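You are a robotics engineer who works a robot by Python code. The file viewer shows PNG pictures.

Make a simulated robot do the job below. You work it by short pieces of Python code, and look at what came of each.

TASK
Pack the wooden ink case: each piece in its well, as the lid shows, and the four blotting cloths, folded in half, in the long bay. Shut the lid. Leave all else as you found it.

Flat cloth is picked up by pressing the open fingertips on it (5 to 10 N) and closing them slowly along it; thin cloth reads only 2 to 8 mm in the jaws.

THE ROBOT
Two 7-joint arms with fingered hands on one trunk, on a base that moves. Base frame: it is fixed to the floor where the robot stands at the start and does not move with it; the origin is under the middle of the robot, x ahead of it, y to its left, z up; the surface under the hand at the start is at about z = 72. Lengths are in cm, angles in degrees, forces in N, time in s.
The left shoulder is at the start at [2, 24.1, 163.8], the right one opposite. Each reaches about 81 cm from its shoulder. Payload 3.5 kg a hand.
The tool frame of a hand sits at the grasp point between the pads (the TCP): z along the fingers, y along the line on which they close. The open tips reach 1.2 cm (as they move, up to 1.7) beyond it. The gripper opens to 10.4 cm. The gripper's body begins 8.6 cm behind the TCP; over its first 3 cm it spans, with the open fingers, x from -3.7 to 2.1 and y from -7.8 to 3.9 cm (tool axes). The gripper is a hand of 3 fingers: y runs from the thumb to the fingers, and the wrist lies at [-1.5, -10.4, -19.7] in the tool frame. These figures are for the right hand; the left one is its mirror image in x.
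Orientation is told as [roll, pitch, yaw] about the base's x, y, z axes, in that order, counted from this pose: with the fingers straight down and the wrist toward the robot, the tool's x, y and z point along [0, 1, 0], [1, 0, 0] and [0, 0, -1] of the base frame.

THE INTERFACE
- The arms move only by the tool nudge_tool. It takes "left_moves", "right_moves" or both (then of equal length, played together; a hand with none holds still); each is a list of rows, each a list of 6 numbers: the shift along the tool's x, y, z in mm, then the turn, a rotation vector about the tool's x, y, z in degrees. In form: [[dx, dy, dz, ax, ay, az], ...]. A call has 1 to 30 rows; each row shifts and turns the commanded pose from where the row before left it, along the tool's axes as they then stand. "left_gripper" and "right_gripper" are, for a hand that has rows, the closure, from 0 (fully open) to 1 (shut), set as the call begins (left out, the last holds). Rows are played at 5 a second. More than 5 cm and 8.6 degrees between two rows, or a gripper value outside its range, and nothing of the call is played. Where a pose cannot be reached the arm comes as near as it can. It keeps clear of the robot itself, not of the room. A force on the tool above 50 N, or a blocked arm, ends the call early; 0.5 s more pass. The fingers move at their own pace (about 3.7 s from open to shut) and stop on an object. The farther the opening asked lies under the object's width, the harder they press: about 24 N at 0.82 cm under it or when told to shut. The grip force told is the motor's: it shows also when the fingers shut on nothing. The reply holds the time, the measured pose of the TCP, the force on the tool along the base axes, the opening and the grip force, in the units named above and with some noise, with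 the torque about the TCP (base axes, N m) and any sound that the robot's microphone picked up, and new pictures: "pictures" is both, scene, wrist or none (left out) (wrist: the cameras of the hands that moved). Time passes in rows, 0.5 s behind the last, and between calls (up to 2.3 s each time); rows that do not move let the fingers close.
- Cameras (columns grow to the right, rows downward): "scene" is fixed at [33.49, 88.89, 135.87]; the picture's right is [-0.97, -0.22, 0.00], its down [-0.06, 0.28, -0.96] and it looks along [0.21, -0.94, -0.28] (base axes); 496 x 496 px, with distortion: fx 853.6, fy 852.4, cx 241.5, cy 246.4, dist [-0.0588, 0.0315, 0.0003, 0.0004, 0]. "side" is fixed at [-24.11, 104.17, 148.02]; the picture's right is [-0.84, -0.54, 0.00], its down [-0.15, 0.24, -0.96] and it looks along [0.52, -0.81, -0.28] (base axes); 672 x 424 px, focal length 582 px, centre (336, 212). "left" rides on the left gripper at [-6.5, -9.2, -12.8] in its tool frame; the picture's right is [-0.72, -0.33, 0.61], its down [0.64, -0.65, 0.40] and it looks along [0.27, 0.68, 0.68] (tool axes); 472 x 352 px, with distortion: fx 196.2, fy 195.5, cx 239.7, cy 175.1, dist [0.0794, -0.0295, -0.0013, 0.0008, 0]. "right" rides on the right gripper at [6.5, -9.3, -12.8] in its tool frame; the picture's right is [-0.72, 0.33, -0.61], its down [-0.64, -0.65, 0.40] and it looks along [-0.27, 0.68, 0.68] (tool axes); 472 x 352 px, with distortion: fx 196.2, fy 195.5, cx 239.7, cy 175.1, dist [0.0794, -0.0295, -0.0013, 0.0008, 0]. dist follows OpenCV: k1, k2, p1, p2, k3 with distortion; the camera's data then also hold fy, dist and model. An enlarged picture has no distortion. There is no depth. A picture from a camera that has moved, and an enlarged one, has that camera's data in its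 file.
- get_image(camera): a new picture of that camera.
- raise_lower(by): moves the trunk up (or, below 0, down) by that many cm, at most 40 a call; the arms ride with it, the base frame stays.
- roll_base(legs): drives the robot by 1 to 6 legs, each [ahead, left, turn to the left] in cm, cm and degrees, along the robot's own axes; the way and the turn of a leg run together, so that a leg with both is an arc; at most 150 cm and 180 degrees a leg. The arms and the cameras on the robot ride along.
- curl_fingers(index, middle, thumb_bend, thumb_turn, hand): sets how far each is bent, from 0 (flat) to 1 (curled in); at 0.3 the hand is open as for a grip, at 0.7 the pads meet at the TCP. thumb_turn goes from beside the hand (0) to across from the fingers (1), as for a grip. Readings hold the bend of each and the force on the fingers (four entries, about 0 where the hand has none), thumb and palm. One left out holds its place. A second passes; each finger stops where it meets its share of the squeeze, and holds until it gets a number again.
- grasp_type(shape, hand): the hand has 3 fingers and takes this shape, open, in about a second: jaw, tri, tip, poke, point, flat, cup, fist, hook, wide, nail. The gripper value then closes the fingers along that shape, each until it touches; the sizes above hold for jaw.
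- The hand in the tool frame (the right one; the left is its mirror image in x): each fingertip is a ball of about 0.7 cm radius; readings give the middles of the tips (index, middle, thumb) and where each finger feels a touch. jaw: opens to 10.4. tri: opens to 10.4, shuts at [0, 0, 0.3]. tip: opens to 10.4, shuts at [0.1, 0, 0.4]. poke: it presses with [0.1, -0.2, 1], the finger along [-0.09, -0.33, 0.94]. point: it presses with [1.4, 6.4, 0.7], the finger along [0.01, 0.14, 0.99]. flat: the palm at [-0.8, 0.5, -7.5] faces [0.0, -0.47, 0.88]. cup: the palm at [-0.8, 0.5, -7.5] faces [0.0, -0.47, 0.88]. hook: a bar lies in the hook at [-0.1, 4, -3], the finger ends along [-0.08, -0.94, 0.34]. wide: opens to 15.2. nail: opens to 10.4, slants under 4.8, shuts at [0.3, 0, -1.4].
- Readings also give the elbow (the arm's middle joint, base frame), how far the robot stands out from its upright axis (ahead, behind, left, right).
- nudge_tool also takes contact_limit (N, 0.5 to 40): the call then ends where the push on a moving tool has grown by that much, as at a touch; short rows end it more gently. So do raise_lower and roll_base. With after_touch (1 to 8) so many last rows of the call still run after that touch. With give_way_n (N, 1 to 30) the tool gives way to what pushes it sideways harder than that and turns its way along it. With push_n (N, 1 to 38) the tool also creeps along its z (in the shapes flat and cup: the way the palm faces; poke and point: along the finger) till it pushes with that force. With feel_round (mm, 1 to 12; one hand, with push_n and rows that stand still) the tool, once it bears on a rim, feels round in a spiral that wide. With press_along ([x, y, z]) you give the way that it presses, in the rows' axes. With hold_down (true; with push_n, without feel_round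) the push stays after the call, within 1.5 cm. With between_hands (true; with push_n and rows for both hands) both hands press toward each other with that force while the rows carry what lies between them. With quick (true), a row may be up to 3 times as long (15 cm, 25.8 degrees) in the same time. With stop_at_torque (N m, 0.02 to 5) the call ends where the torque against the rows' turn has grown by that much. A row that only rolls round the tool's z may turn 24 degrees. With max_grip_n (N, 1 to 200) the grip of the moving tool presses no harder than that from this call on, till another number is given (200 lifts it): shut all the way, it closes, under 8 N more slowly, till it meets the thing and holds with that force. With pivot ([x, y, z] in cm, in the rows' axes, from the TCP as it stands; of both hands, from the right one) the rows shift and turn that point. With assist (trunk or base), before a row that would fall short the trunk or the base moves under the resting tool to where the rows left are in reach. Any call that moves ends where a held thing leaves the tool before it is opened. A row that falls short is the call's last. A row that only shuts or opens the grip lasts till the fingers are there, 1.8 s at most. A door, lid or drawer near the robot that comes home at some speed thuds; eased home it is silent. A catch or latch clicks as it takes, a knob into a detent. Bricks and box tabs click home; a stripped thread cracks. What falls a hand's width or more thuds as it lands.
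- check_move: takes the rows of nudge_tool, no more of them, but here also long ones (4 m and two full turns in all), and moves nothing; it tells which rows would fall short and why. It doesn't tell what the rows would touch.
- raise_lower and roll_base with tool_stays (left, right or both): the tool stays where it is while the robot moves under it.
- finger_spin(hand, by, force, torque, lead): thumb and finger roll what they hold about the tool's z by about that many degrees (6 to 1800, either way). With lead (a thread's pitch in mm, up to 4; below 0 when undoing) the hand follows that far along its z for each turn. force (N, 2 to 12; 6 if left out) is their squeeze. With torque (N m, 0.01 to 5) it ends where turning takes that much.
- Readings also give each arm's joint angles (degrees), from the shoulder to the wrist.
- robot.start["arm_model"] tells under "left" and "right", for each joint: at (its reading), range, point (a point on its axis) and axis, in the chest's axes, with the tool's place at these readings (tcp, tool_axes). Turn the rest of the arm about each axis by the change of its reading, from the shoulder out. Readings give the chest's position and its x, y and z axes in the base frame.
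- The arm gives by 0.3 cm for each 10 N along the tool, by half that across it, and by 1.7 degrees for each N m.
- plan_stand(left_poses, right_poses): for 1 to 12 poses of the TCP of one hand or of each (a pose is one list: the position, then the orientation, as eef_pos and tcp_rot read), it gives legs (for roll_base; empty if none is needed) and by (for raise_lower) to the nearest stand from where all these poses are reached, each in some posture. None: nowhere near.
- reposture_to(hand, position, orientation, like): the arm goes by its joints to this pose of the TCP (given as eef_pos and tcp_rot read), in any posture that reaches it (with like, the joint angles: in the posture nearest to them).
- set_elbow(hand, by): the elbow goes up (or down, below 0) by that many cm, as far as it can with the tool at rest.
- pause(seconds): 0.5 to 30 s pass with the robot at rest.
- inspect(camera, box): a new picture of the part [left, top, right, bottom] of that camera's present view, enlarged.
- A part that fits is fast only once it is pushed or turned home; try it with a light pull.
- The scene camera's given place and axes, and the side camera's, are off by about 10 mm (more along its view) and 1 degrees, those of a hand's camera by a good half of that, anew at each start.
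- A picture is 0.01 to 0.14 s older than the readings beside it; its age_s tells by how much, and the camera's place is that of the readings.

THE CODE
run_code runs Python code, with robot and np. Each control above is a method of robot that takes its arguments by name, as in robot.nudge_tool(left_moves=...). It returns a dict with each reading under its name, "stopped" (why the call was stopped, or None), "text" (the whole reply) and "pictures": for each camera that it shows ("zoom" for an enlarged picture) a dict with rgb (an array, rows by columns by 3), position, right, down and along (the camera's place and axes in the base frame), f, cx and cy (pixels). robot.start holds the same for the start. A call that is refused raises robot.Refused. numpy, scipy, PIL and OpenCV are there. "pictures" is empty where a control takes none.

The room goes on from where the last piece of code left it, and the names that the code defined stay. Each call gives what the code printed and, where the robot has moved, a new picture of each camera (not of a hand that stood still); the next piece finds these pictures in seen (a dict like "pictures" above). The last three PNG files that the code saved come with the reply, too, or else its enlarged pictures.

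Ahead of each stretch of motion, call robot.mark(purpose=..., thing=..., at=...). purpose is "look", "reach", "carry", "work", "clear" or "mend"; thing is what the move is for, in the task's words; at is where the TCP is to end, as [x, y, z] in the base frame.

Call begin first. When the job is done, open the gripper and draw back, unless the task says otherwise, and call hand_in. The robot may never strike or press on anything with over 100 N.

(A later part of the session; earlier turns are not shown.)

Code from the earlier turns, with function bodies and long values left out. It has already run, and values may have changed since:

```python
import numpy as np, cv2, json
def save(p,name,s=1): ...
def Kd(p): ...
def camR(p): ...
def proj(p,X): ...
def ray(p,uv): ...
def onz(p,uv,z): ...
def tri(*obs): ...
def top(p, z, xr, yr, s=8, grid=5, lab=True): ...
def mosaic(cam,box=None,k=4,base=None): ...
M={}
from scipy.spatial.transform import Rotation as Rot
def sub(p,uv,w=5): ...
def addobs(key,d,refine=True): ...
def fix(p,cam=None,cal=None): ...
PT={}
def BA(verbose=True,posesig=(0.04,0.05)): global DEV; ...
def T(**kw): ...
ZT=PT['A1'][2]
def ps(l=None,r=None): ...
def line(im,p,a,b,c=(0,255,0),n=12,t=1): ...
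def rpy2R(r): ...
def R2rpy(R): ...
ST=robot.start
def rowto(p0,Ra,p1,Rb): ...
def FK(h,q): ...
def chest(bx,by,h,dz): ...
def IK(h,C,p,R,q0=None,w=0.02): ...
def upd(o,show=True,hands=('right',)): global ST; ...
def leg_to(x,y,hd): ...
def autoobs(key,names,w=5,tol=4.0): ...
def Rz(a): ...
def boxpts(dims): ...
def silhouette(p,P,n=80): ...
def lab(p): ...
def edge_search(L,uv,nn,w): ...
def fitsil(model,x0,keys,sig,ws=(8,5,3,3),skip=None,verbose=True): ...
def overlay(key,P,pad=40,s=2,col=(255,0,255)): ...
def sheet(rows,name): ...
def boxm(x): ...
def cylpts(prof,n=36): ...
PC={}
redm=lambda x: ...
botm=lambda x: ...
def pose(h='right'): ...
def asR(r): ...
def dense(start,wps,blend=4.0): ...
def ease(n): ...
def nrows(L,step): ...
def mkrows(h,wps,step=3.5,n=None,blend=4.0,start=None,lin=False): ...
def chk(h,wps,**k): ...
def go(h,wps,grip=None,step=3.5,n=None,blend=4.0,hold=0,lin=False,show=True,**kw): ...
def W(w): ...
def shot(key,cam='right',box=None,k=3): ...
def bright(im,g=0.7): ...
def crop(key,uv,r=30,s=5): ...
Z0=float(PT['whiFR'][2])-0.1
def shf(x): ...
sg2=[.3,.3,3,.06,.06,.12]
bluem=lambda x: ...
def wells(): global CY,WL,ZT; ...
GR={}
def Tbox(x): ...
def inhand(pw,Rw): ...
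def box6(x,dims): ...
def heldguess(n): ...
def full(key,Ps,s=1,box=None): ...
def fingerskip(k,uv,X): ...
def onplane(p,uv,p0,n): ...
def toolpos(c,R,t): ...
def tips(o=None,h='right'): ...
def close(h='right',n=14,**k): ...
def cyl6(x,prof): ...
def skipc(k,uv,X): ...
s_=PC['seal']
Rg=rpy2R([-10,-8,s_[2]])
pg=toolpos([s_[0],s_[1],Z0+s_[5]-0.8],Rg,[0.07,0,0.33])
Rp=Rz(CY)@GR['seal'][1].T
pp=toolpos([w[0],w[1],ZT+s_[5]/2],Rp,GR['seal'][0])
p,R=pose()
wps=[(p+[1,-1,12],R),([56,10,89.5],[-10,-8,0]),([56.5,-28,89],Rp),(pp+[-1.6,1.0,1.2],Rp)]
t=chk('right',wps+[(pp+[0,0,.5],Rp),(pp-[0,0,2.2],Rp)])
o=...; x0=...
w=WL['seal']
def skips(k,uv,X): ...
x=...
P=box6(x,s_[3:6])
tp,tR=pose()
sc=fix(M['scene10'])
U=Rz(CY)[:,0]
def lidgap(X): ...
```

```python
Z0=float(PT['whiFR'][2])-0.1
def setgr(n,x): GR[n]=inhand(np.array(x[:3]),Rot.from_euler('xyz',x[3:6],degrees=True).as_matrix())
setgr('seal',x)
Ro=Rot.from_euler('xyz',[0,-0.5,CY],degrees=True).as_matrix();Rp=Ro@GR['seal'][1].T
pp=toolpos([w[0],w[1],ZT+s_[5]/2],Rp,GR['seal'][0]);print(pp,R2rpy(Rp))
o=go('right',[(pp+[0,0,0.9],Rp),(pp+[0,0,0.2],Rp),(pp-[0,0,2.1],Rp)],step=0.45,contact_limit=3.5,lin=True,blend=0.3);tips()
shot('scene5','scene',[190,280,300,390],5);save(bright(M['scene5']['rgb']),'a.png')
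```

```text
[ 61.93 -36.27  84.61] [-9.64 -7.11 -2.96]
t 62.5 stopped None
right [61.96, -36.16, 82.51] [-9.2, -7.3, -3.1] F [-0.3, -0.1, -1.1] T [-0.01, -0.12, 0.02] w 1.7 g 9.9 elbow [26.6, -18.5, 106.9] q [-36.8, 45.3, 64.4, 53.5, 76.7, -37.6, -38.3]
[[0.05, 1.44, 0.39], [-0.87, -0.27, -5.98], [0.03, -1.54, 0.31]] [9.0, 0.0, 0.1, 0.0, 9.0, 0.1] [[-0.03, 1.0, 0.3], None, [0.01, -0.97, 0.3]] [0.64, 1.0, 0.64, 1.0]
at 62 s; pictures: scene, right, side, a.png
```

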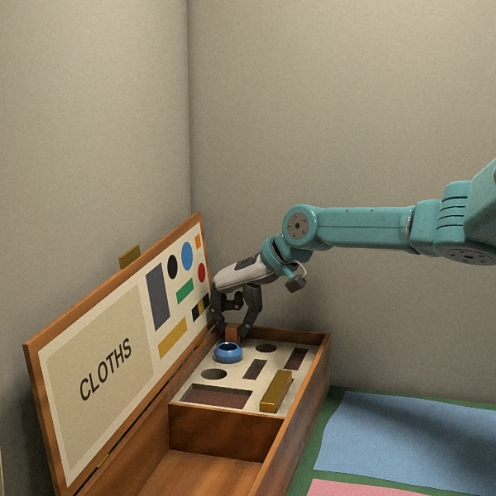

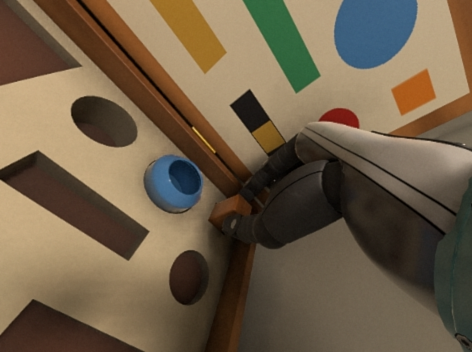

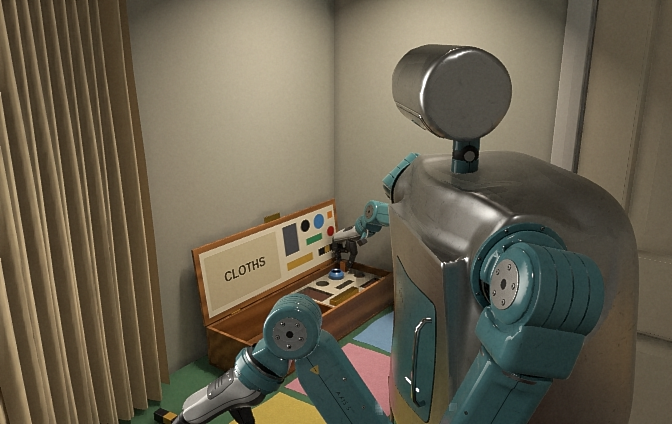

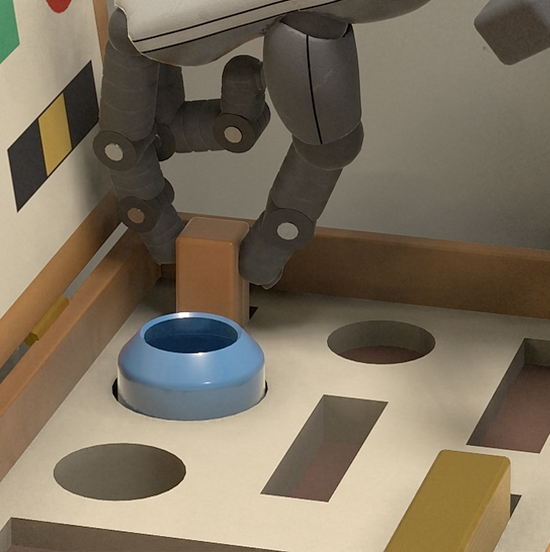

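```python
p,R=pose()
robot.mark(purpose='clear',thing='orange seal',at=(p+[-3,2,5]).tolist())
o=robot.nudge_tool(right_moves=[[0]*6]*2+mkrows('right',[(p+[-0.1,0.1,1.8],R),(p+[-3,2,4.5],R)],step=2),right_gripper=W(2.35),max_grip_n=10);upd(o)
if 'sound' in o['text']: print(o['text'])
PC['stick']=fitsil(boxm,PC['stick'],['right1','right2','right3'],sg2)
k_=PC['stick'];Rg=rpy2R([0,0,k_[2]+90])
pg=toolpos([k_[0],k_[1],Z0+k_[5]-0.65],Rg,[-0.05,0,0.33]);print(pg)
wps=[([56,-8,88],[0,0,15]),([57,25,87],[0,0,70]),(pg+[0,0,6],Rg)]
t=chk('right',wps+[(pg,Rg)])
if 'every row' in t:
    robot.mark(purpose='reach',thing='black ink stick',at=pg.tolist())
    o=go('right',wps,step=4.2)
    o=robot.grasp_type(shape='jaw',hand='right');upd(o);tips()
    shot('right11','right',[60,40,400,352],3);save(full('right11',[boxm(k_),botm(PC['bottle']),redm(PC['red'])]),'a.png')
```

```text
t 64.8 stopped None
right [58.96, -34.14, 86.95] [-9.2, -7.3, -3.1] F [-0.5, 0.0, -0.7] T [-0.03, -0.15, -0.02] w 2.52 g 0.1 elbow [21.0, -20.0, 108.2] q [-48.0, 37.7, 70.6, 74.6, 69.3, -41.8, -22.4]
[58.83 36.35  1.32  7.78  1.92  2.09] n [80, 72, 60] med 0.42
[58.78 36.35 73.81]
25 every row is in reach
right fingertips at the last pose, as now bent (base frame): [[58.7, 38.2, 73.4], [59.6, 35.9, 78.6], [58.7, 34.4, 73.5]]
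t 69.2 stopped None
right [58.64, 36.22, 79.97] [0.0, 0.2, 91.5] F [-0.2, 0.2, -0.8] T [0.02, -0.02, -0.01] w 2.52 g 0.0 elbow [42.5, 4.6, 101.6] q [37.4, 36.5, -28.3, 73.7, 68.4, -62.0, -43.9]
t 70.1 stopped None
right [58.67, 36.23, 79.96] [-0.1, 0.1, 91.5] F [-0.4, -0.1, -0.5] T [0.03, -0.05, -0.02] w 9.59 g 0.0 elbow [42.5, 4.6, 101.6] q [37.3, 36.5, -28.3, 73.8, 68.3, -61.9, -43.8]
[[0.41, 5.71, 0.28], [-1.05, 5.49, 0.38], [-0.01, -5.77, 0.19]] [0.1, 0.1, 0.1, 0.0, 0.1, 0.1] None [0.32, 0.33, 0.32, 1.0]
at 77 s; pictures: scene, right, side, a.png
```

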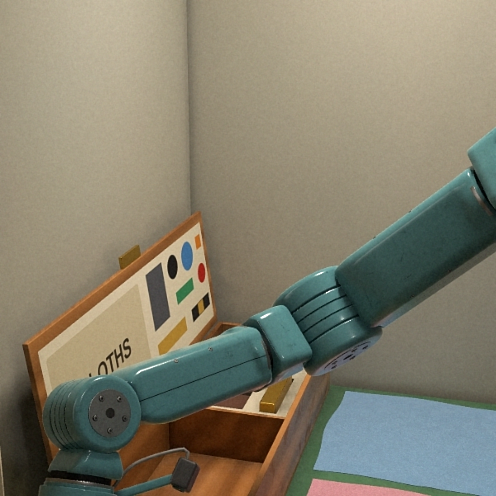

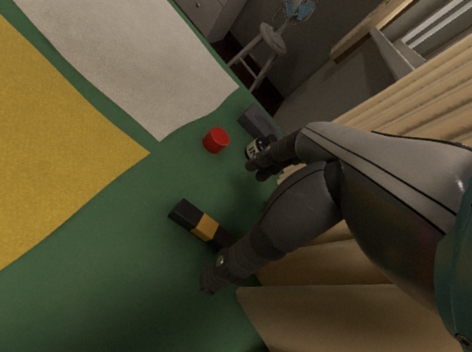

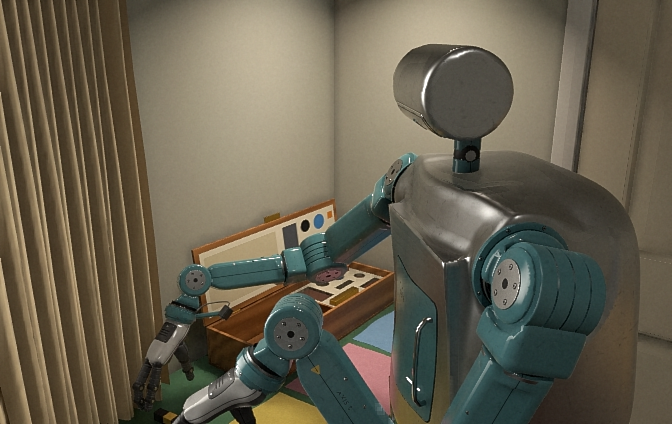

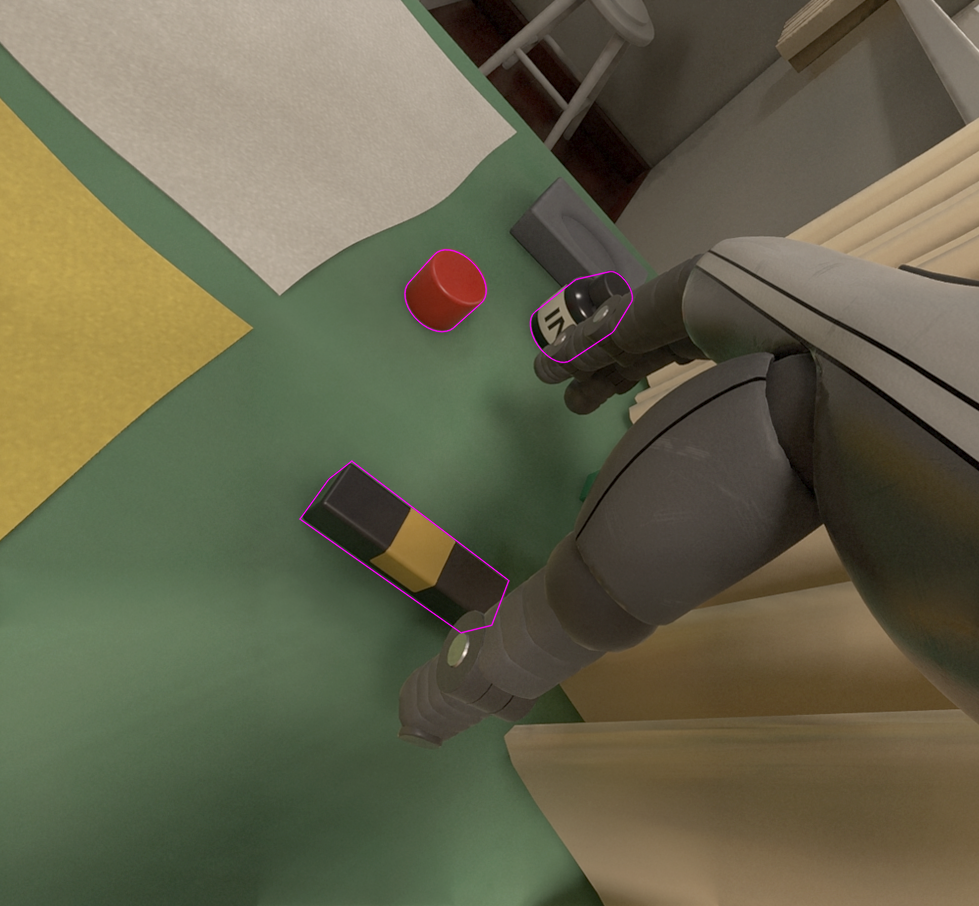

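```python
o=go('right',[(pg,Rg)],grip=W(3.6),n=8,contact_limit=8)
if not o['stopped']:
    close(n=14)
    GR['stick']=inhand(*Tbox(k_));print(GR['stick'][0])
    w=WL['stick'];Rp=Rz(CY-90)@GR['stick'][1].T
    pp=toolpos([w[0],w[1],ZT+k_[5]/2],Rp,GR['stick'][0]);print(pp,R2rpy(Rp))
    p,R=pose()
    wps=[(p+[-1,-1,12],[0,0,80]),([56,0,87],[0,0,25]),(pp+[1,3,4.5],Rp),(pp+[0.1,0,1.3],Rp)]
    t=chk('right',wps+[(pp-[0,0,.8],Rp)])
    if 'every row' in t and ST['right_gripper_width']>1.3:
        robot.mark(purpose='carry',thing='black ink stick',at=(pp-[0,0,.7]).tolist())
        o=go('right',wps,step=3.8);tips()
        shot('right12','right',[120,80,360,330],4);shot('scene12','scene',[190,290,340,420],5);shot('side12','side',[310,240,400,310],6)
        x0=heldguess('stick');P=box6(x0,k_[3:6]);print(x0)
        save(full('right12',[P]),'a.png');sheet([[full('scene12',[P]),full('side12',[P])]],'b.png')
```

```text
t 81.9 stopped None
right [58.65, 36.42, 73.9] [0.1, -0.1, 91.1] F [-0.7, -0.1, -0.4] T [0.03, -0.1, -0.04] w 3.6 g 0.0 elbow [41.3, 6.9, 100.2] q [37.0, 31.0, -28.8, 60.6, 69.7, -55.5, -54.1]
t 83.7 stopped None
right [58.65, 36.42, 73.87] [0.1, -0.1, 91.1] F [-0.9, -0.2, -0.5] T [0.04, -0.13, -0.05] w 1.6 g 14.0 elbow [41.3, 6.9, 100.2] q [36.9, 31.0, -28.8, 60.6, 69.7, -55.4, -54.1]
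[[0.54, 1.46, 0.46], [-1.15, 1.52, 0.4], [0.01, -1.47, 0.28]] [8.2, 5.2, 0.0, 0.0, 13.5, 0.0] [[0.7, 1.1, 0.32], [-1.16, 0.97, 0.39], [0.04, -0.98, 0.26]] [0.64, 0.64, 0.65, 1.0]
[-0.18 -0.08  0.78]
[ 51.11 -32.29  81.74] [ 0.1  -0.1  -3.79]
26 every row is in reach
right fingertips at the last pose, as now bent (base frame): [[52.9, -31.9, 80.4], [52.8, -33.5, 80.4], [49.9, -32.2, 80.5]]
t 88.9 stopped None
right [51.43, -32.31, 82.87] [0.4, 0.0, -3.6] F [-0.5, 0.4, -0.7] T [-0.07, -0.1, -0.02] w 1.5 g 13.6 elbow [17.2, -18.8, 106.19] q [-46.7, 29.3, 73.3, 76.0, 76.4, -52.2, -29.3]
[[0.55, 1.38, 0.37], [-1.15, 1.52, 0.4], [-0.06, -1.52, 0.26]] [6.5, 6.7, 0.1, 0.0, 13.2, 0.1] [[0.54, 1.03, 0.31], [-1.13, 1.02, 0.4], [-0.13, -1.04, 0.33]] [0.65, 0.64, 0.65, 1.0]
[ 51.34 -32.48  82.09  -0.1    0.3  -93.38]
at 89 s; pictures: scene, right, side, a.png, b.png
```

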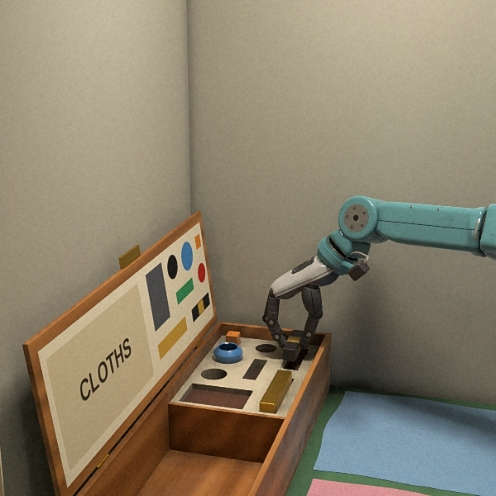

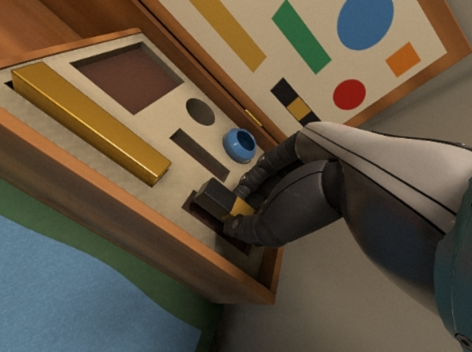

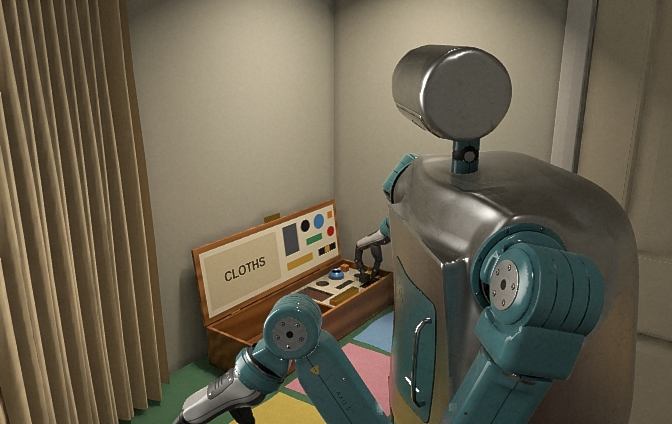

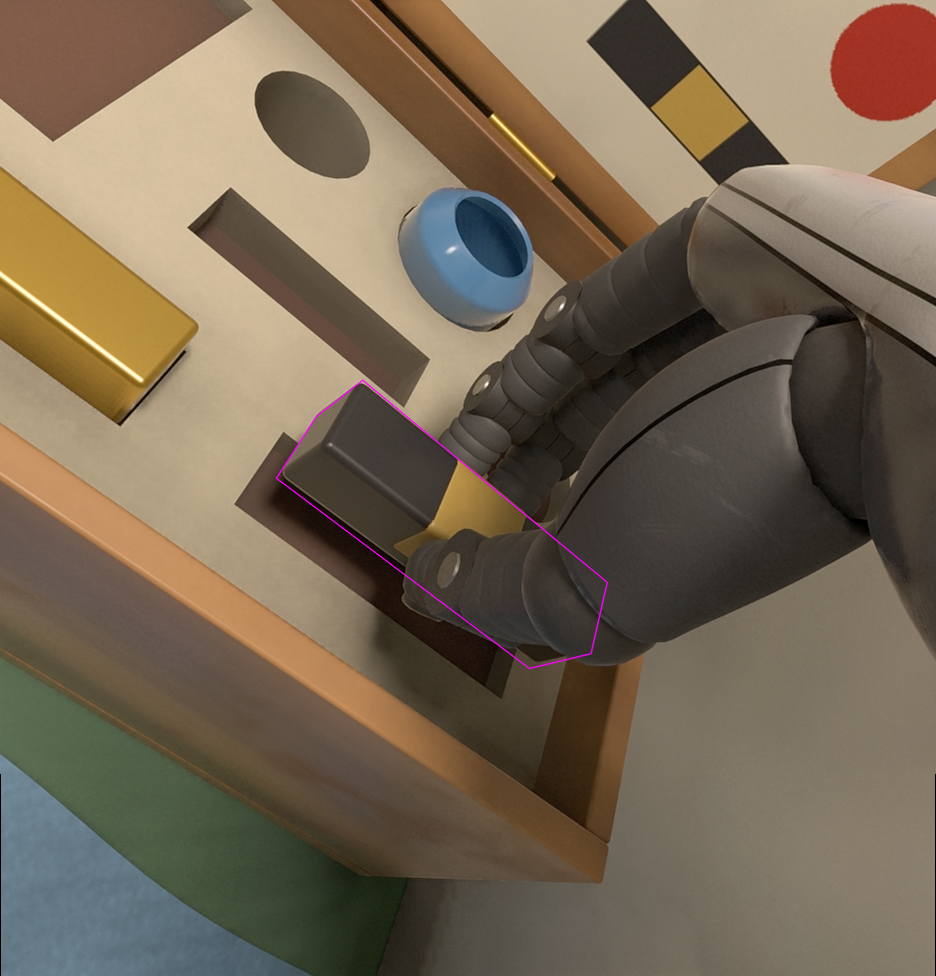

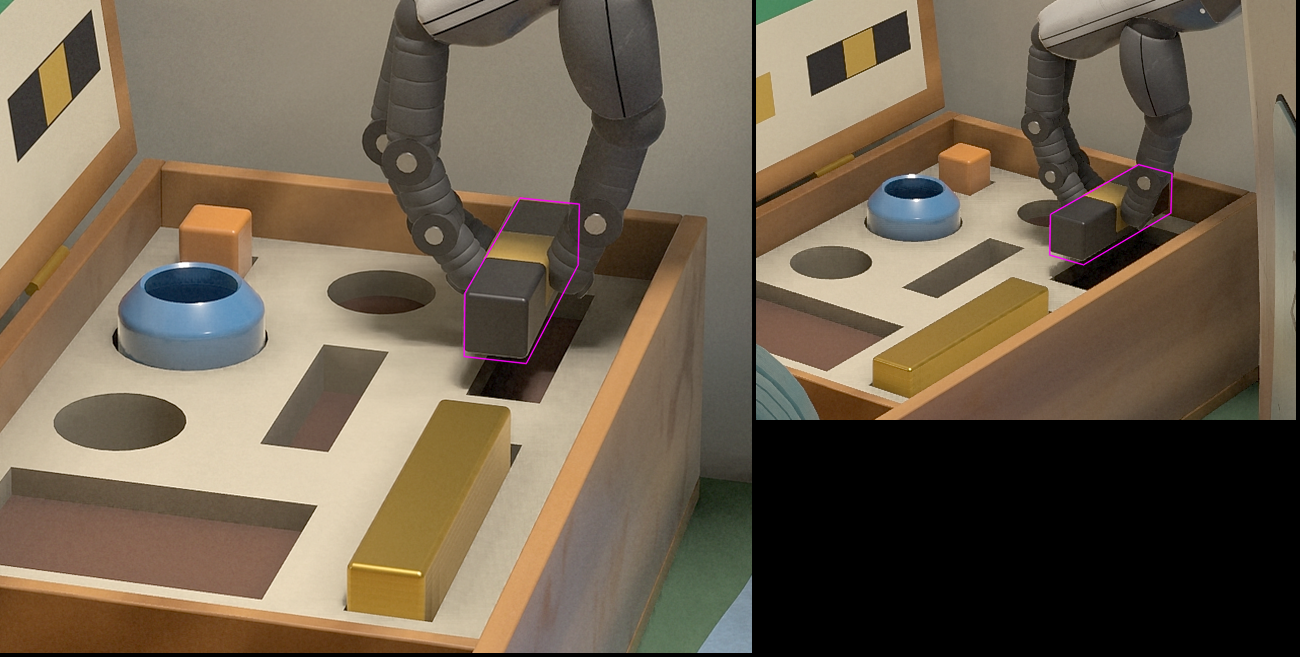

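```python
dims=[7.8,1.92,1.97]
x=fitsil(lambda x:box6(x,dims),x0+[0,0,.04,0,0,0],['right12','scene12','side12'],[.1,.1,.1,.1,.5,.7],ws=(5,4,3),skip=fingerskip)
p,R=pose()
tgt=p+[w[0]-x[0]+0.03,w[1]-x[1],ZT-0.62+dims[2]/2-x[2]];print(tgt)
Rt=Rz(np.clip(CY-90-x[5],-1.5,1.5))@R
o=go('right',[(tgt+[0,0,1.2],Rt),(tgt,Rt)],step=0.45,contact_limit=3.5,lin=True,blend=0.2);tips()
shot('scene5','scene',[240,310,340,410],5);save(bright(M['scene5']['rgb']),'a.png')
```

```text
[ 51.41 -32.48  82.16  -0.1    1.42 -92.32] n [24, 44, 42] med 0.35
[ 51.07 -32.29  80.99]
t 90.3 stopped None
right [51.1, -32.3, 81.07] [0.3, 0.0, -4.9] F [-0.7, 0.4, 0.5] T [-0.05, -0.01, -0.01] w 1.5 g 14.1 elbow [17.2, -18.3, 105.4] q [-45.0, 28.4, 71.7, 74.7, 75.1, -50.1, -29.5]
[[0.55, 1.38, 0.37], [-1.15, 1.52, 0.4], [-0.06, -1.52, 0.26]] [6.6, 6.5, 0.0, 0.1, 14.1, 0.0] [[0.55, 0.98, 0.28], [-1.06, 0.97, 0.42], [-0.01, -1.01, 0.35]] [0.65, 0.65, 0.65, 1.0]
at 90 s; pictures: scene, right, side, a.png
```

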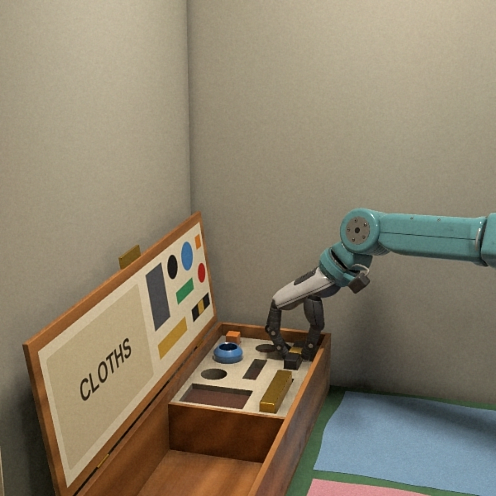

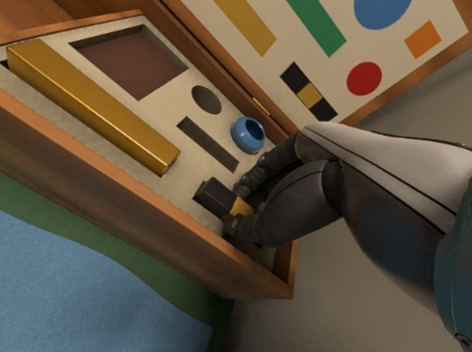

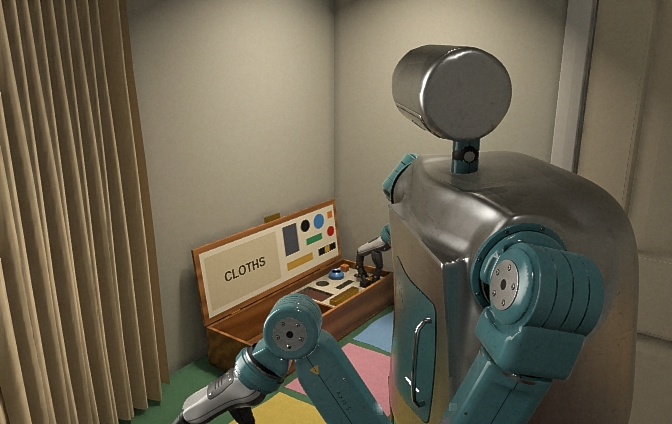

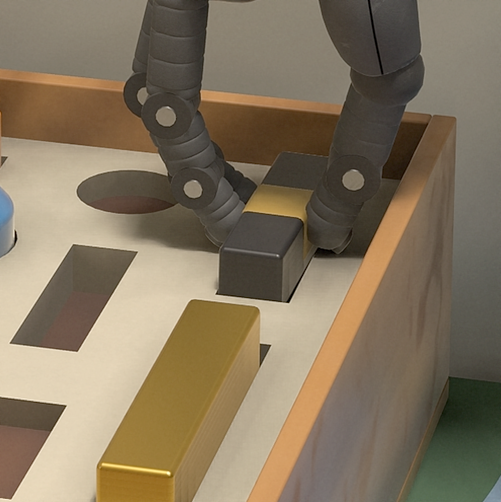

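```python
p,R=pose()
robot.mark(purpose='clear',thing='black ink stick',at=(p+[0.5,1,5]).tolist())
o=robot.curl_fingers(index=0.6,middle=0.6,thumb_bend=0.622,hand='right');upd(o);tips()
PC['red']=fitsil(redm,PC['red'],['right1','right2','left1','left2','right6','right11'],[.2,.2,.1,.2])
r_=PC['red'];Rg=rpy2R([-4,0,40])
pg=toolpos([r_[0],r_[1],Z0+r_[3]-0.7],Rg,[-0.18,0,0.35]);print(pg)
p,R=pose()
o=go('right',[(p+[0.15,0,3],R)],step=1.6)
wps=[([55,-15,88],[0,0,0]),([55,25,87],[-2,0,28]),(pg+[0,-1,7],Rg),(pg+[0,0,3.5],Rg)]
t=chk('right',wps+[(pg,Rg)])
if 'every row' in t:
    robot.mark(purpose='reach',thing='red paste tin',at=pg.tolist())
    o=go('right',wps,grip=W(4.8),step=4.2)
    o=go('right',[(pg,Rg)],step=1.2,contact_limit=8)
    if not o['stopped']:
        close(n=12)
        GR['red']=inhand(np.array([r_[0],r_[1],Z0]),np.eye(3));print(GR['red'][0])
```

```text
t 91.4 stopped None
right [51.09, -32.29, 81.1] [0.3, 0.0, -4.9] F [-0.5, 0.2, 0.6] T [-0.02, 0.0, 0.0] w 2.35 g 0.3 elbow [17.2, -18.3, 105.4] q [-45.0, 28.5, 71.7, 74.7, 75.1, -50.2, -29.4]
[[0.58, 2.04, 0.45], [-1.14, 2.07, 0.41], [-0.1, -1.76, 0.28]] [0.0, 0.0, 0.0, 0.1, 0.7, 0.1] [None, None, [0.21, -1.77, 1.1]] [0.6, 0.6, 0.64, 1.0]
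[53.76 48.28  1.58  2.48] n [88, 81, 80, 80, 86, 80] med 0.36
[53.63 48.44 74.17]
t 92.5 stopped None
right [51.28, -32.22, 84.03] [0.3, 0.0, -4.9] F [-0.2, 0.2, -0.6] T [-0.03, -0.06, -0.04] w 2.28 g 0.0 elbow [16.6, -19.0, 106.7] q [-48.2, 28.7, 74.3, 78.9, 75.0, -52.8, -25.5]
28 every row is in reach
right fingertips at the last pose, as now bent (base frame): [[54.9, 50.0, 73.4], [56.0, 48.7, 73.6], [52.5, 47.1, 73.6]]
t 97.6 stopped None
right [53.8, 48.41, 77.41] [-4.2, 0.4, 39.9] F [0.0, 0.3, 0.0] T [-0.06, -0.02, 0.0] w 4.69 g 0.1 elbow [35.9, 15.6, 97.39] q [37.8, 11.4, -35.0, 74.2, 2.5, -66.0, 34.3]
t 99.4 stopped None
right [53.68, 48.42, 74.15] [-4.0, -0.2, 39.9] F [-0.9, -0.2, 0.0] T [-0.03, -0.11, -0.02] w 4.69 g 0.0 elbow [35.1, 15.8, 97.0] q [36.7, 10.0, -35.5, 68.2, 0.3, -59.4, 35.8]
t 101.2 stopped None
right [53.67, 48.42, 74.21] [-4.0, -0.2, 39.9] F [-1.3, 0.2, 0.4] T [-0.04, -0.15, -0.04] w 2.55 g 8.2 elbow [35.1, 15.8, 97.0] q [36.7, 10.1, -35.5, 68.4, 0.3, -59.5, 35.8]
[[0.6, 2.1, 0.48], [-1.1, 1.89, 0.47], [0.03, -2.17, 0.27]] [3.9, 3.0, 0.1, 0.0, 6.8, 0.1] [[0.35, 1.48, 0.42], [-0.92, 1.45, 0.38], [-0.01, -1.5, 0.18]] [0.61, 0.61, 0.6, 1.0]
[-0.02 -0.02  2.17]
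at 101 s; pictures: scene, right, side
```

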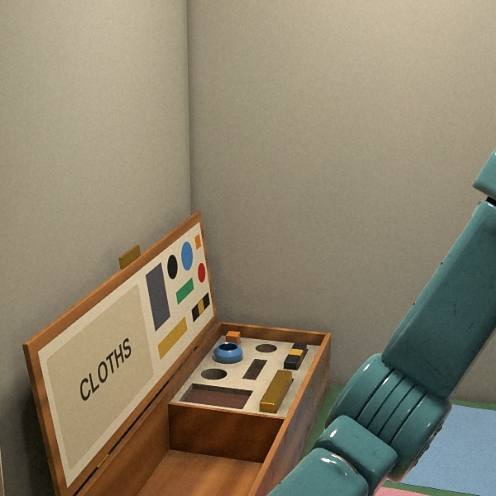

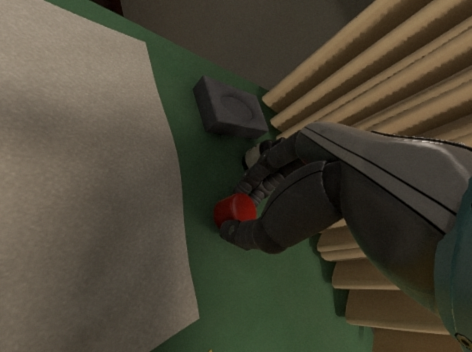

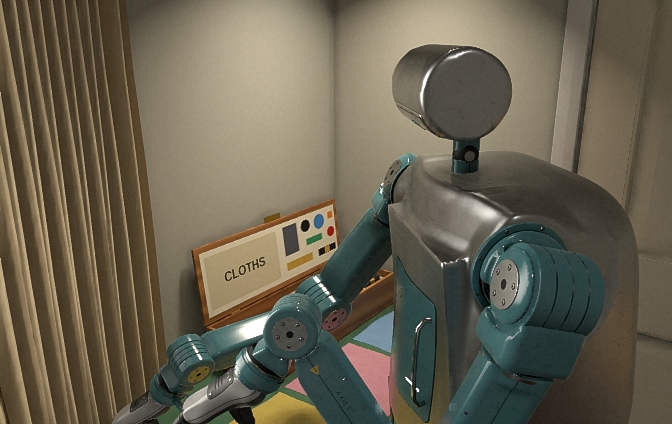

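```python
w=WL['red'];Rp=Rz(CY-12-39.9)@GR['red'][1].T
pp=toolpos([w[0],w[1],ZT],Rp,GR['red'][0]);print(pp,R2rpy(Rp))
p,R=pose()
wps=[(p+[0,-1.5,12],[-4,0,35]),([56,5,87.5],[-4,0,8]),(pp+[-0.3,3,4.5],Rp),(pp+[-0.2,0.2,1.2],Rp)]
t=chk('right',wps+[(pp-[0,0,1],Rp)])
if 'every row' in t:
    robot.mark(purpose='carry',thing='red paste tin',at=(pp-[0,0,1]).tolist())
    o=go('right',wps,step=3.8);tips()
    shot('right13','right',[140,120,320,300],4);shot('scene13','scene',[200,290,340,400],5)
    rp=[(1.58,0),(1.58,2.47)]
    tp,tR=pose();x0=np.concatenate([tp+tR@GR['red'][0],[0,0]]);print(x0)
    x=fitsil(lambda x:cyl6(x,rp),x0,['right13','scene13'],[.1,.1,.1,.3,.3],ws=(7,4,3),skip=lambda k,uv,X: skipc(k,uv,X) or (k[0]=='s' and X[2]>tp[2]-1.1))
    P=cyl6(x,rp);WP=cylpts([(1.73,0)])+w
    sheet([[full('right13',[P,WP]),full('scene13',[P,WP])]],'a.png')
```

```text
[ 56.45 -35.23  82.08] [ -4.    -0.2  -15.57]
30 every row is in reach
right fingertips at the last pose, as now bent (base frame): [[58.6, -35.3, 80.4], [58.0, -36.9, 80.5], [54.5, -34.7, 80.6]]
t 107.2 stopped None
right [56.31, -35.09, 83.05] [-4.3, -0.1, -15.4] F [-0.4, 0.6, -0.5] T [-0.08, -0.09, -0.02] w 2.52 g 11.8 elbow [21.8, -19.3, 106.8] q [-43.8, 37.7, 69.0, 69.8, 61.2, -47.4, -9.6]
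[[0.49, 1.8, 0.28], [-1.1, 1.89, 0.47], [0.02, -2.02, 0.28]] [3.9, 6.1, 0.0, 0.0, 9.3, 0.0] [[0.39, 1.4, 0.31], [-0.89, 1.49, 0.46], [-0.1, -1.57, 0.3]] [0.62, 0.6, 0.6, 1.0]
[ 56.24 -35.26  80.89   0.     0.  ]
[ 56.21 -35.56  80.45  -0.12   0.15] n [21, 41] med 0.24
at 107 s; pictures: scene, right, side, a.png
```

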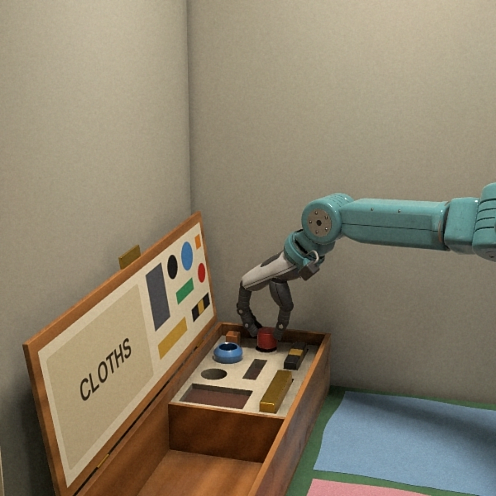

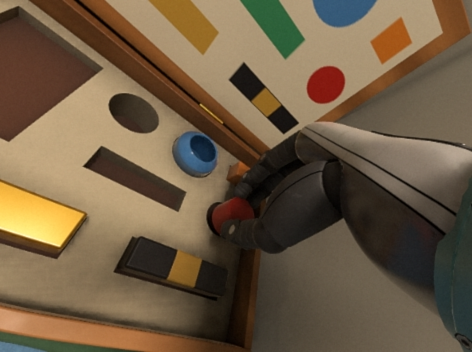

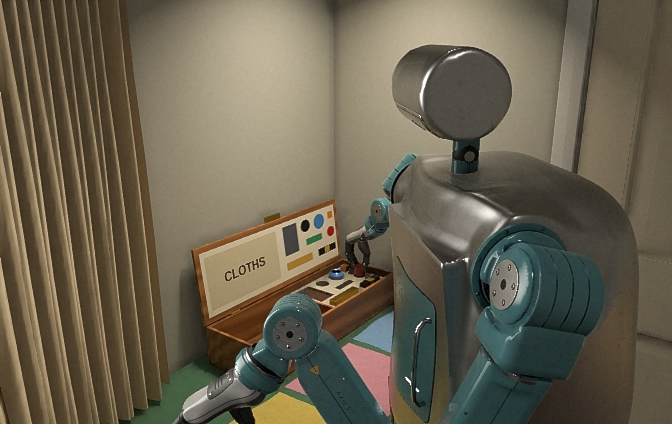

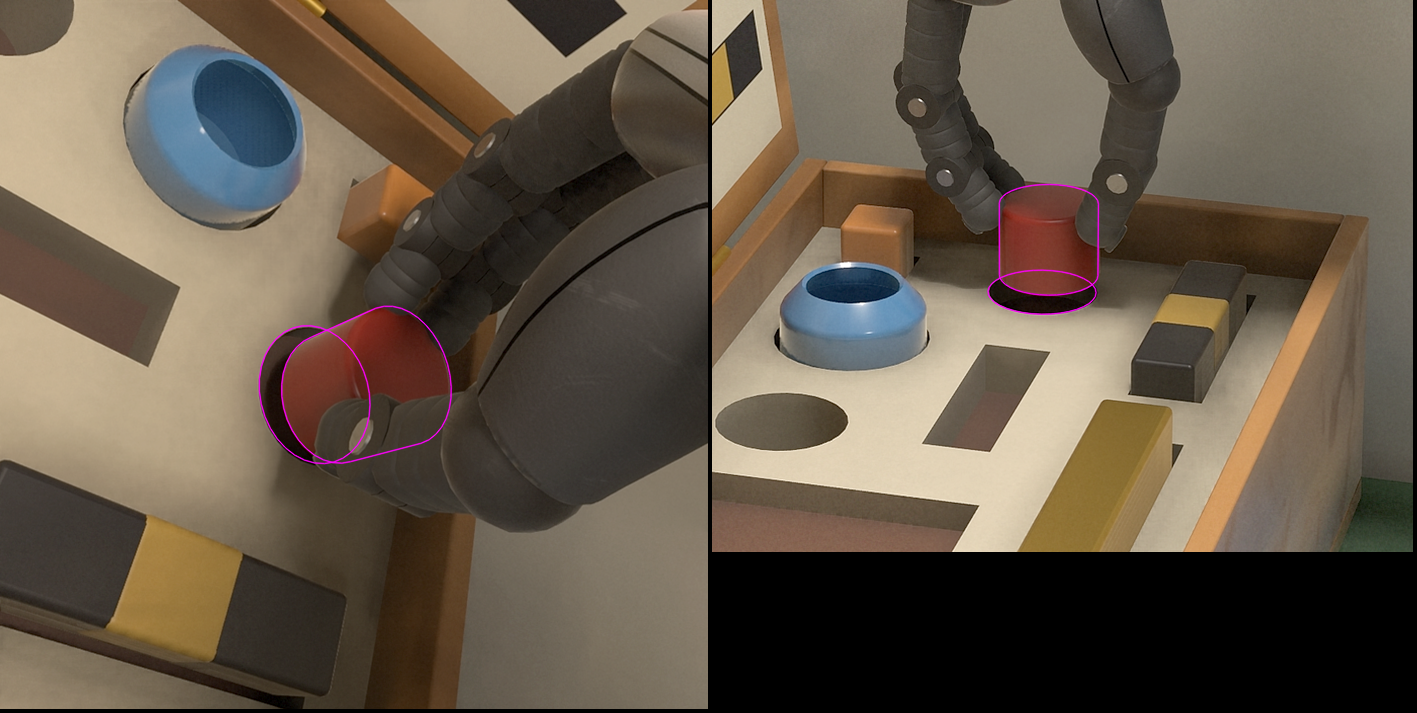

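```python
p,R=pose()
tgt=p+[w[0]-x[0],w[1]-x[1],ZT-1.1-x[2]];print(tgt)
o=go('right',[(tgt+[0,0,1.45],R),(tgt,R)],step=0.35,contact_limit=3.5,lin=True,blend=0.1);tips()
shot('scene5','scene',[220,300,320,400],5);save(bright(M['scene5']['rgb']),'a.png')
```

```text
[ 56.49 -34.92  81.42]
t 109.3 stopped stopped in row 6 (right hand): the force on the tool changed by as much as was asked; the commanded pose now lies on the row's line, as far along as the tool got
right [56.54, -34.89, 81.68] [-3.9, 0.1, -15.5] F [-0.4, -0.6, 0.8] T [0.04, -0.12, 0.07] w 2.52 g 12.0 elbow [22.3, -18.9, 106.3] q [-41.9, 38.1, 67.3, 67.3, 61.5, -46.0, -10.9]
time: 109.3
left_eef_pos: [23.39, 58.24, 94.61]
left_tcp_rot: [-0.1, 0.0, 42.3]
left_ft_force: [0.2, -0.3, 0.3]
left_ft_torque: [0.04, 0.03, 0.05]
left_gripper_width: 10.37
left_grip_force: 0.0
left_shape: jaw
left_bend: [0.3, 0.3, 0.3, 0.97]
left_finger forces: [0.0, 0.1, 0.0, 0.0, 0.1, 0.0]
left_fingertips: [[-0.65, 5.77, 0.31], [1.07, 5.94, 0.38], [0.03, -5.95, 0.23]]
left_joint angles: [21.0, -2.9, -23.2, 130.5, -11.9, -110.0, 16.6]
left_elbow: [-3.1, 47.4, 93.3]
right_eef_pos: [56.54, -34.89, 81.68]
right_tcp_rot: [-3.9, 0.1, -15.5]
right_ft_force: [-0.4, -0.6, 0.8]
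right_ft_torque: [0.04, -0.12, 0.07]
right_gripper_width: 2.52
right_grip_force: 12.0
right_shape: jaw
right_bend: [0.63, 0.61, 0.6, 1.0]
right_finger forces: [4.0, 6.4, 0.0, 0.1, 9.6, 0.0]
right_fingertips: [[0.49, 1.8, 0.28], [-1.1, 1.89, 0.47], [0.02, -2.02, 0.28]]
right_touch: [[0.28, 1.34, 0.27], [-0.86, 1.56, 0.33], [-0.1, -1.47, 0.29]]
right_joint angles: [-41.9, 38.1, 67.3, 67.3, 61.5, -46.0, -10.9]
right_elbow: [22.3, -18.9, 106.3]
right joints allow a turn about the tool's z of: [120.0, -40.0]
trunk travel left (down, up): [-31.4, 44.0]
robot x, y, heading: [-1.14, 20.42, 42.3]
stands out: [51.0, 24.0, 30.0, 86.0]
chest position: [2.44, 23.48, 122.0]
chest axes: [[0.7342, 0.6689, -0.1164], [-0.6735, 0.7392, -0.0001], [0.086, 0.0784, 0.9932]]
stopped in row 6 (right hand): the force on the tool changed by as much as was asked; the commanded pose now lies on the row's line, as far along as the tool got
[[0.49, 1.8, 0.28], [-1.1, 1.89, 0.47], [0.02, -2.02, 0.28]] [4.0, 6.4, 0.0, 0.1, 9.6, 0.0] [[0.28, 1.34, 0.27], [-0.86, 1.56, 0.33], [-0.1, -1.47, 0.29]] [0.63, 0.61, 0.6, 1.0]
at 109 s; pictures: scene, right, side, a.png
```

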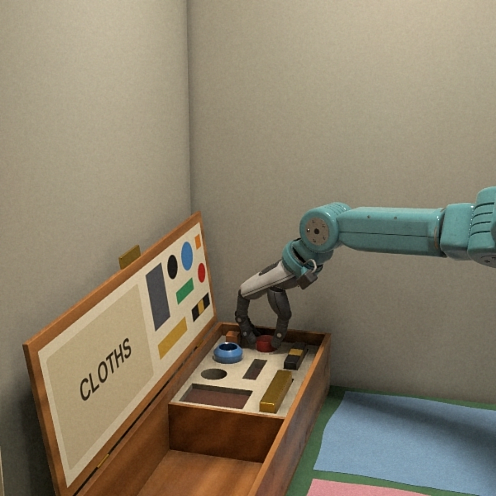

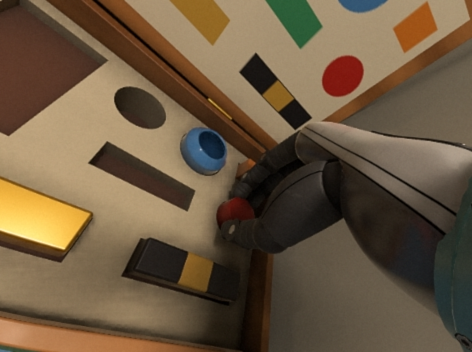

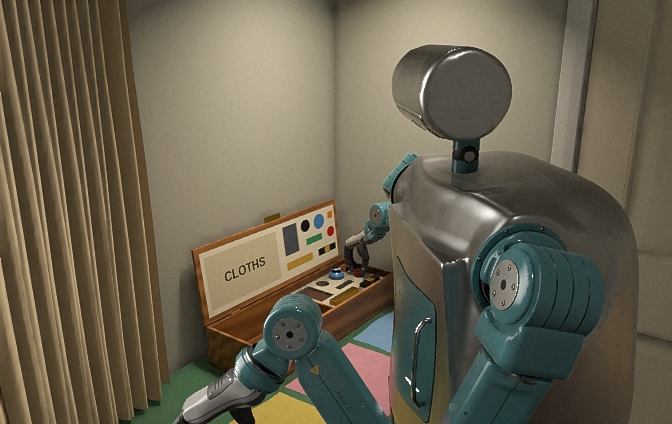

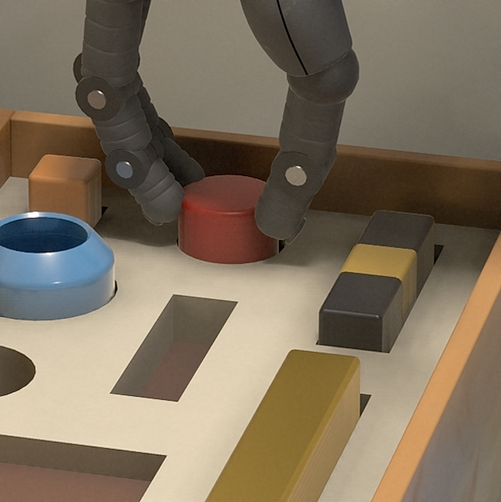

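```python
p,R=pose()
robot.mark(purpose='clear',thing='red paste tin',at=(p+[-1,3,6]).tolist())
o=robot.nudge_tool(right_moves=[[0]*6]*2+mkrows('right',[(p+[0,0.1,2.2],R),(p+[-1,3,6],R)],step=2),right_gripper=W(3.4),max_grip_n=12);upd(o)
robot.mark(purpose='reach',thing='ink bottle',at=[58,50,84])
wps=[([55,0,90],[0,0,10]),([57,40,92],[0,0,42])]
t=chk('right',wps)
if 'every row' in t:
    o=go('right',wps,step=4.5,grip=W(3.8))
    o=robot.roll_base(legs=[[6.4,6.3,0]]);upd(o);print(o['robot x, y, heading'])
    o=robot.raise_lower(by=-7);upd(o,hands=('left','right'));print(o['chest position'],o['trunk travel left (down, up)'])
```

```text
t 112.2 stopped None
right [55.5, -31.83, 87.68] [-3.9, 0.1, -15.4] F [-0.6, 0.1, -0.2] T [-0.04, -0.09, -0.03] w 3.23 g 0.0 elbow [19.0, -19.9, 107.9] q [-49.1, 34.0, 73.5, 85.8, 57.3, -55.0, 1.3]
23 every row is in reach
right fingertips at the last pose, as now bent (base frame): [[58.5, 42.0, 91.4], [59.7, 40.8, 91.4], [55.3, 38.3, 91.5]]
t 116.4 stopped None
right [57.14, 40.0, 91.9] [0.0, 0.0, 42.0] F [-0.4, 0.4, -0.5] T [-0.04, -0.08, -0.03] w 3.57 g 0.0 elbow [42.4, 7.2, 101.1] q [40.1, 32.1, -27.6, 103.6, 26.1, -84.7, 30.9]
t 118.0 stopped None
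right [57.67, 48.65, 91.89] [0.1, 0.0, 41.8] F [-0.5, 0.0, -0.3] T [0.02, -0.08, -0.04] w 3.57 g 0.1 elbow [42.9, 15.9, 101.1] q [40.0, 32.1, -27.6, 103.7, 26.0, -84.7, 31.0]
[-0.2, 29.46, 42.3]
t 119.4 stopped None
left [24.01, 67.0, 87.71] [-0.1, 0.0, 42.2] F [-0.5, -0.4, 0.1] T [0.04, -0.05, 0.03] w 10.37 g 0.1 elbow [-0.9, 53.9, 85.7] q [19.6, -8.3, -21.9, 135.0, -18.1, -110.5, 9.9]
right [57.67, 48.72, 84.98] [0.1, -0.1, 41.8] F [-0.2, 0.2, -0.5] T [0.01, -0.07, -0.05] w 3.57 g 0.1 elbow [42.3, 17.2, 91.9] q [37.6, 28.4, -20.5, 109.4, 22.2, -89.1, 27.0]
[4.59, 33.74, 114.95] [-24.3, 51.1]
at 119 s; pictures: scene, right, left, side
```

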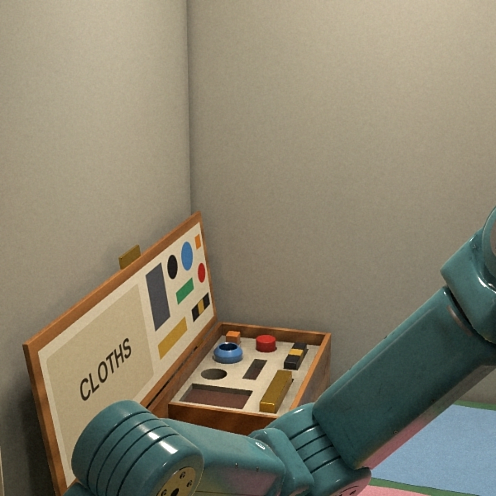

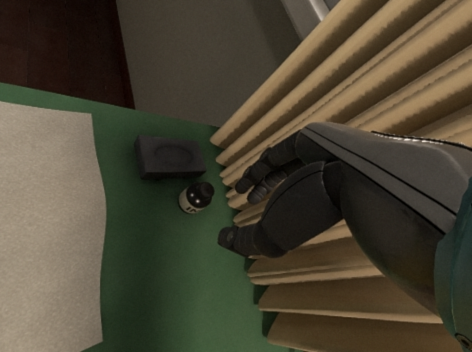

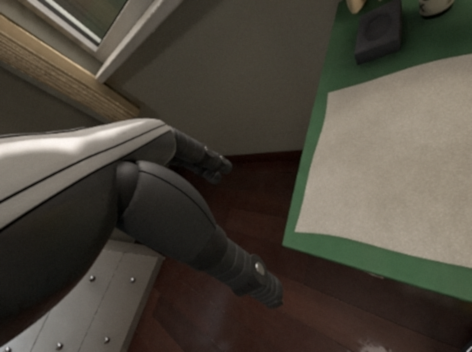

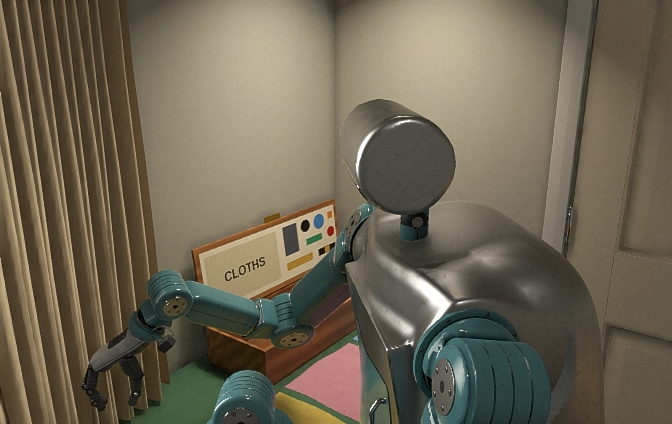

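```python
shot('right14','right',[80,100,280,352],4)
print(autoobs('right14',['whiFL','whiFR'],tol=5))
PC['bottle']=fitsil(botm,PC['bottle'],['right1','right2','left1','left2','right6','right14'],[.2,.2,.05,.2,.1,.2])
PC['stone']=fitsil(boxm,PC['stone'],['right1','right2','left1','left2','right6','right14'],sg2)
b=PC['bottle'];Rg=rpy2R([0,0,48])
pg=toolpos([b[0],b[1],Z0+b[5]-0.68],Rg,[-0.17,0,0.37]);print(pg)
robot.mark(purpose='reach',thing='ink bottle',at=pg.tolist())
o=go('right',[(pg+[0,0,3.5],Rg)],step=2.5)
o=go('right',[(pg,Rg)],step=1.2,contact_limit=8)
if not o['stopped']:
    o=robot.nudge_tool(right_moves=[[0]*6]*3,right_gripper=1.0,max_grip_n=16);upd(o);tips()
    GR['bottle']=inhand(np.array([b[0],b[1],Z0]),np.eye(3));print(GR['bottle'][0])
    shot('right15','right',[150,130,300,290],5);save(full('right15',[botm(b)]),'a.png')
```

```text
{'whiFL': ([42.0, 57.0], [0.8, 2.1]), 'whiFR': ([90.0, 932.0], [1.8, 1.1])}
[60.44 53.4   1.81  3.36  1.    5.38] n [73, 71, 75, 72, 75, 73] med 0.57
[59.08 60.17 -1.96  8.88  5.48  2.36] n [75, 71, 80, 79, 74, 57] med 0.3
[60.31 53.51 77.12]
t 121.0 stopped None
right [60.31, 53.52, 80.51] [0.1, 0.0, 48.2] F [0.1, 0.0, -0.3] T [-0.01, -0.01, 0.0] w 3.57 g 0.1 elbow [42.5, 20.7, 92.3] q [42.8, 23.8, -24.7, 91.2, 23.5, -76.1, 18.1]
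t 122.8 stopped None
right [60.35, 53.51, 77.09] [-0.1, 0.1, 48.1] F [-0.2, -0.1, 0.0] T [0.01, -0.05, -0.01] w 3.57 g 0.0 elbow [41.6, 20.5, 91.5] q [40.6, 23.0, -25.4, 87.4, 21.9, -70.6, 17.6]
t 124.6 stopped None
right [60.36, 53.53, 77.14] [0.0, 0.0, 48.0] F [0.0, 0.3, 0.8] T [0.02, -0.07, 0.0] w 1.26 g 11.1 elbow [41.6, 20.5, 91.5] q [40.5, 23.0, -25.4, 87.4, 21.9, -70.6, 17.6]
[[0.6, 1.11, 0.47], [-1.14, 1.07, 0.47], [-0.12, -1.87, 0.3]] [9.3, 4.4, 0.0, 0.0, 11.6, 0.0] [[0.33, 0.7, 0.53], [-0.66, 0.73, 0.58], [-0.02, -1.46, 0.27]] [0.67, 0.67, 0.62, 1.0]
[-0.15 -0.04  5.09]
at 125 s; pictures: scene, right, side, a.png
```

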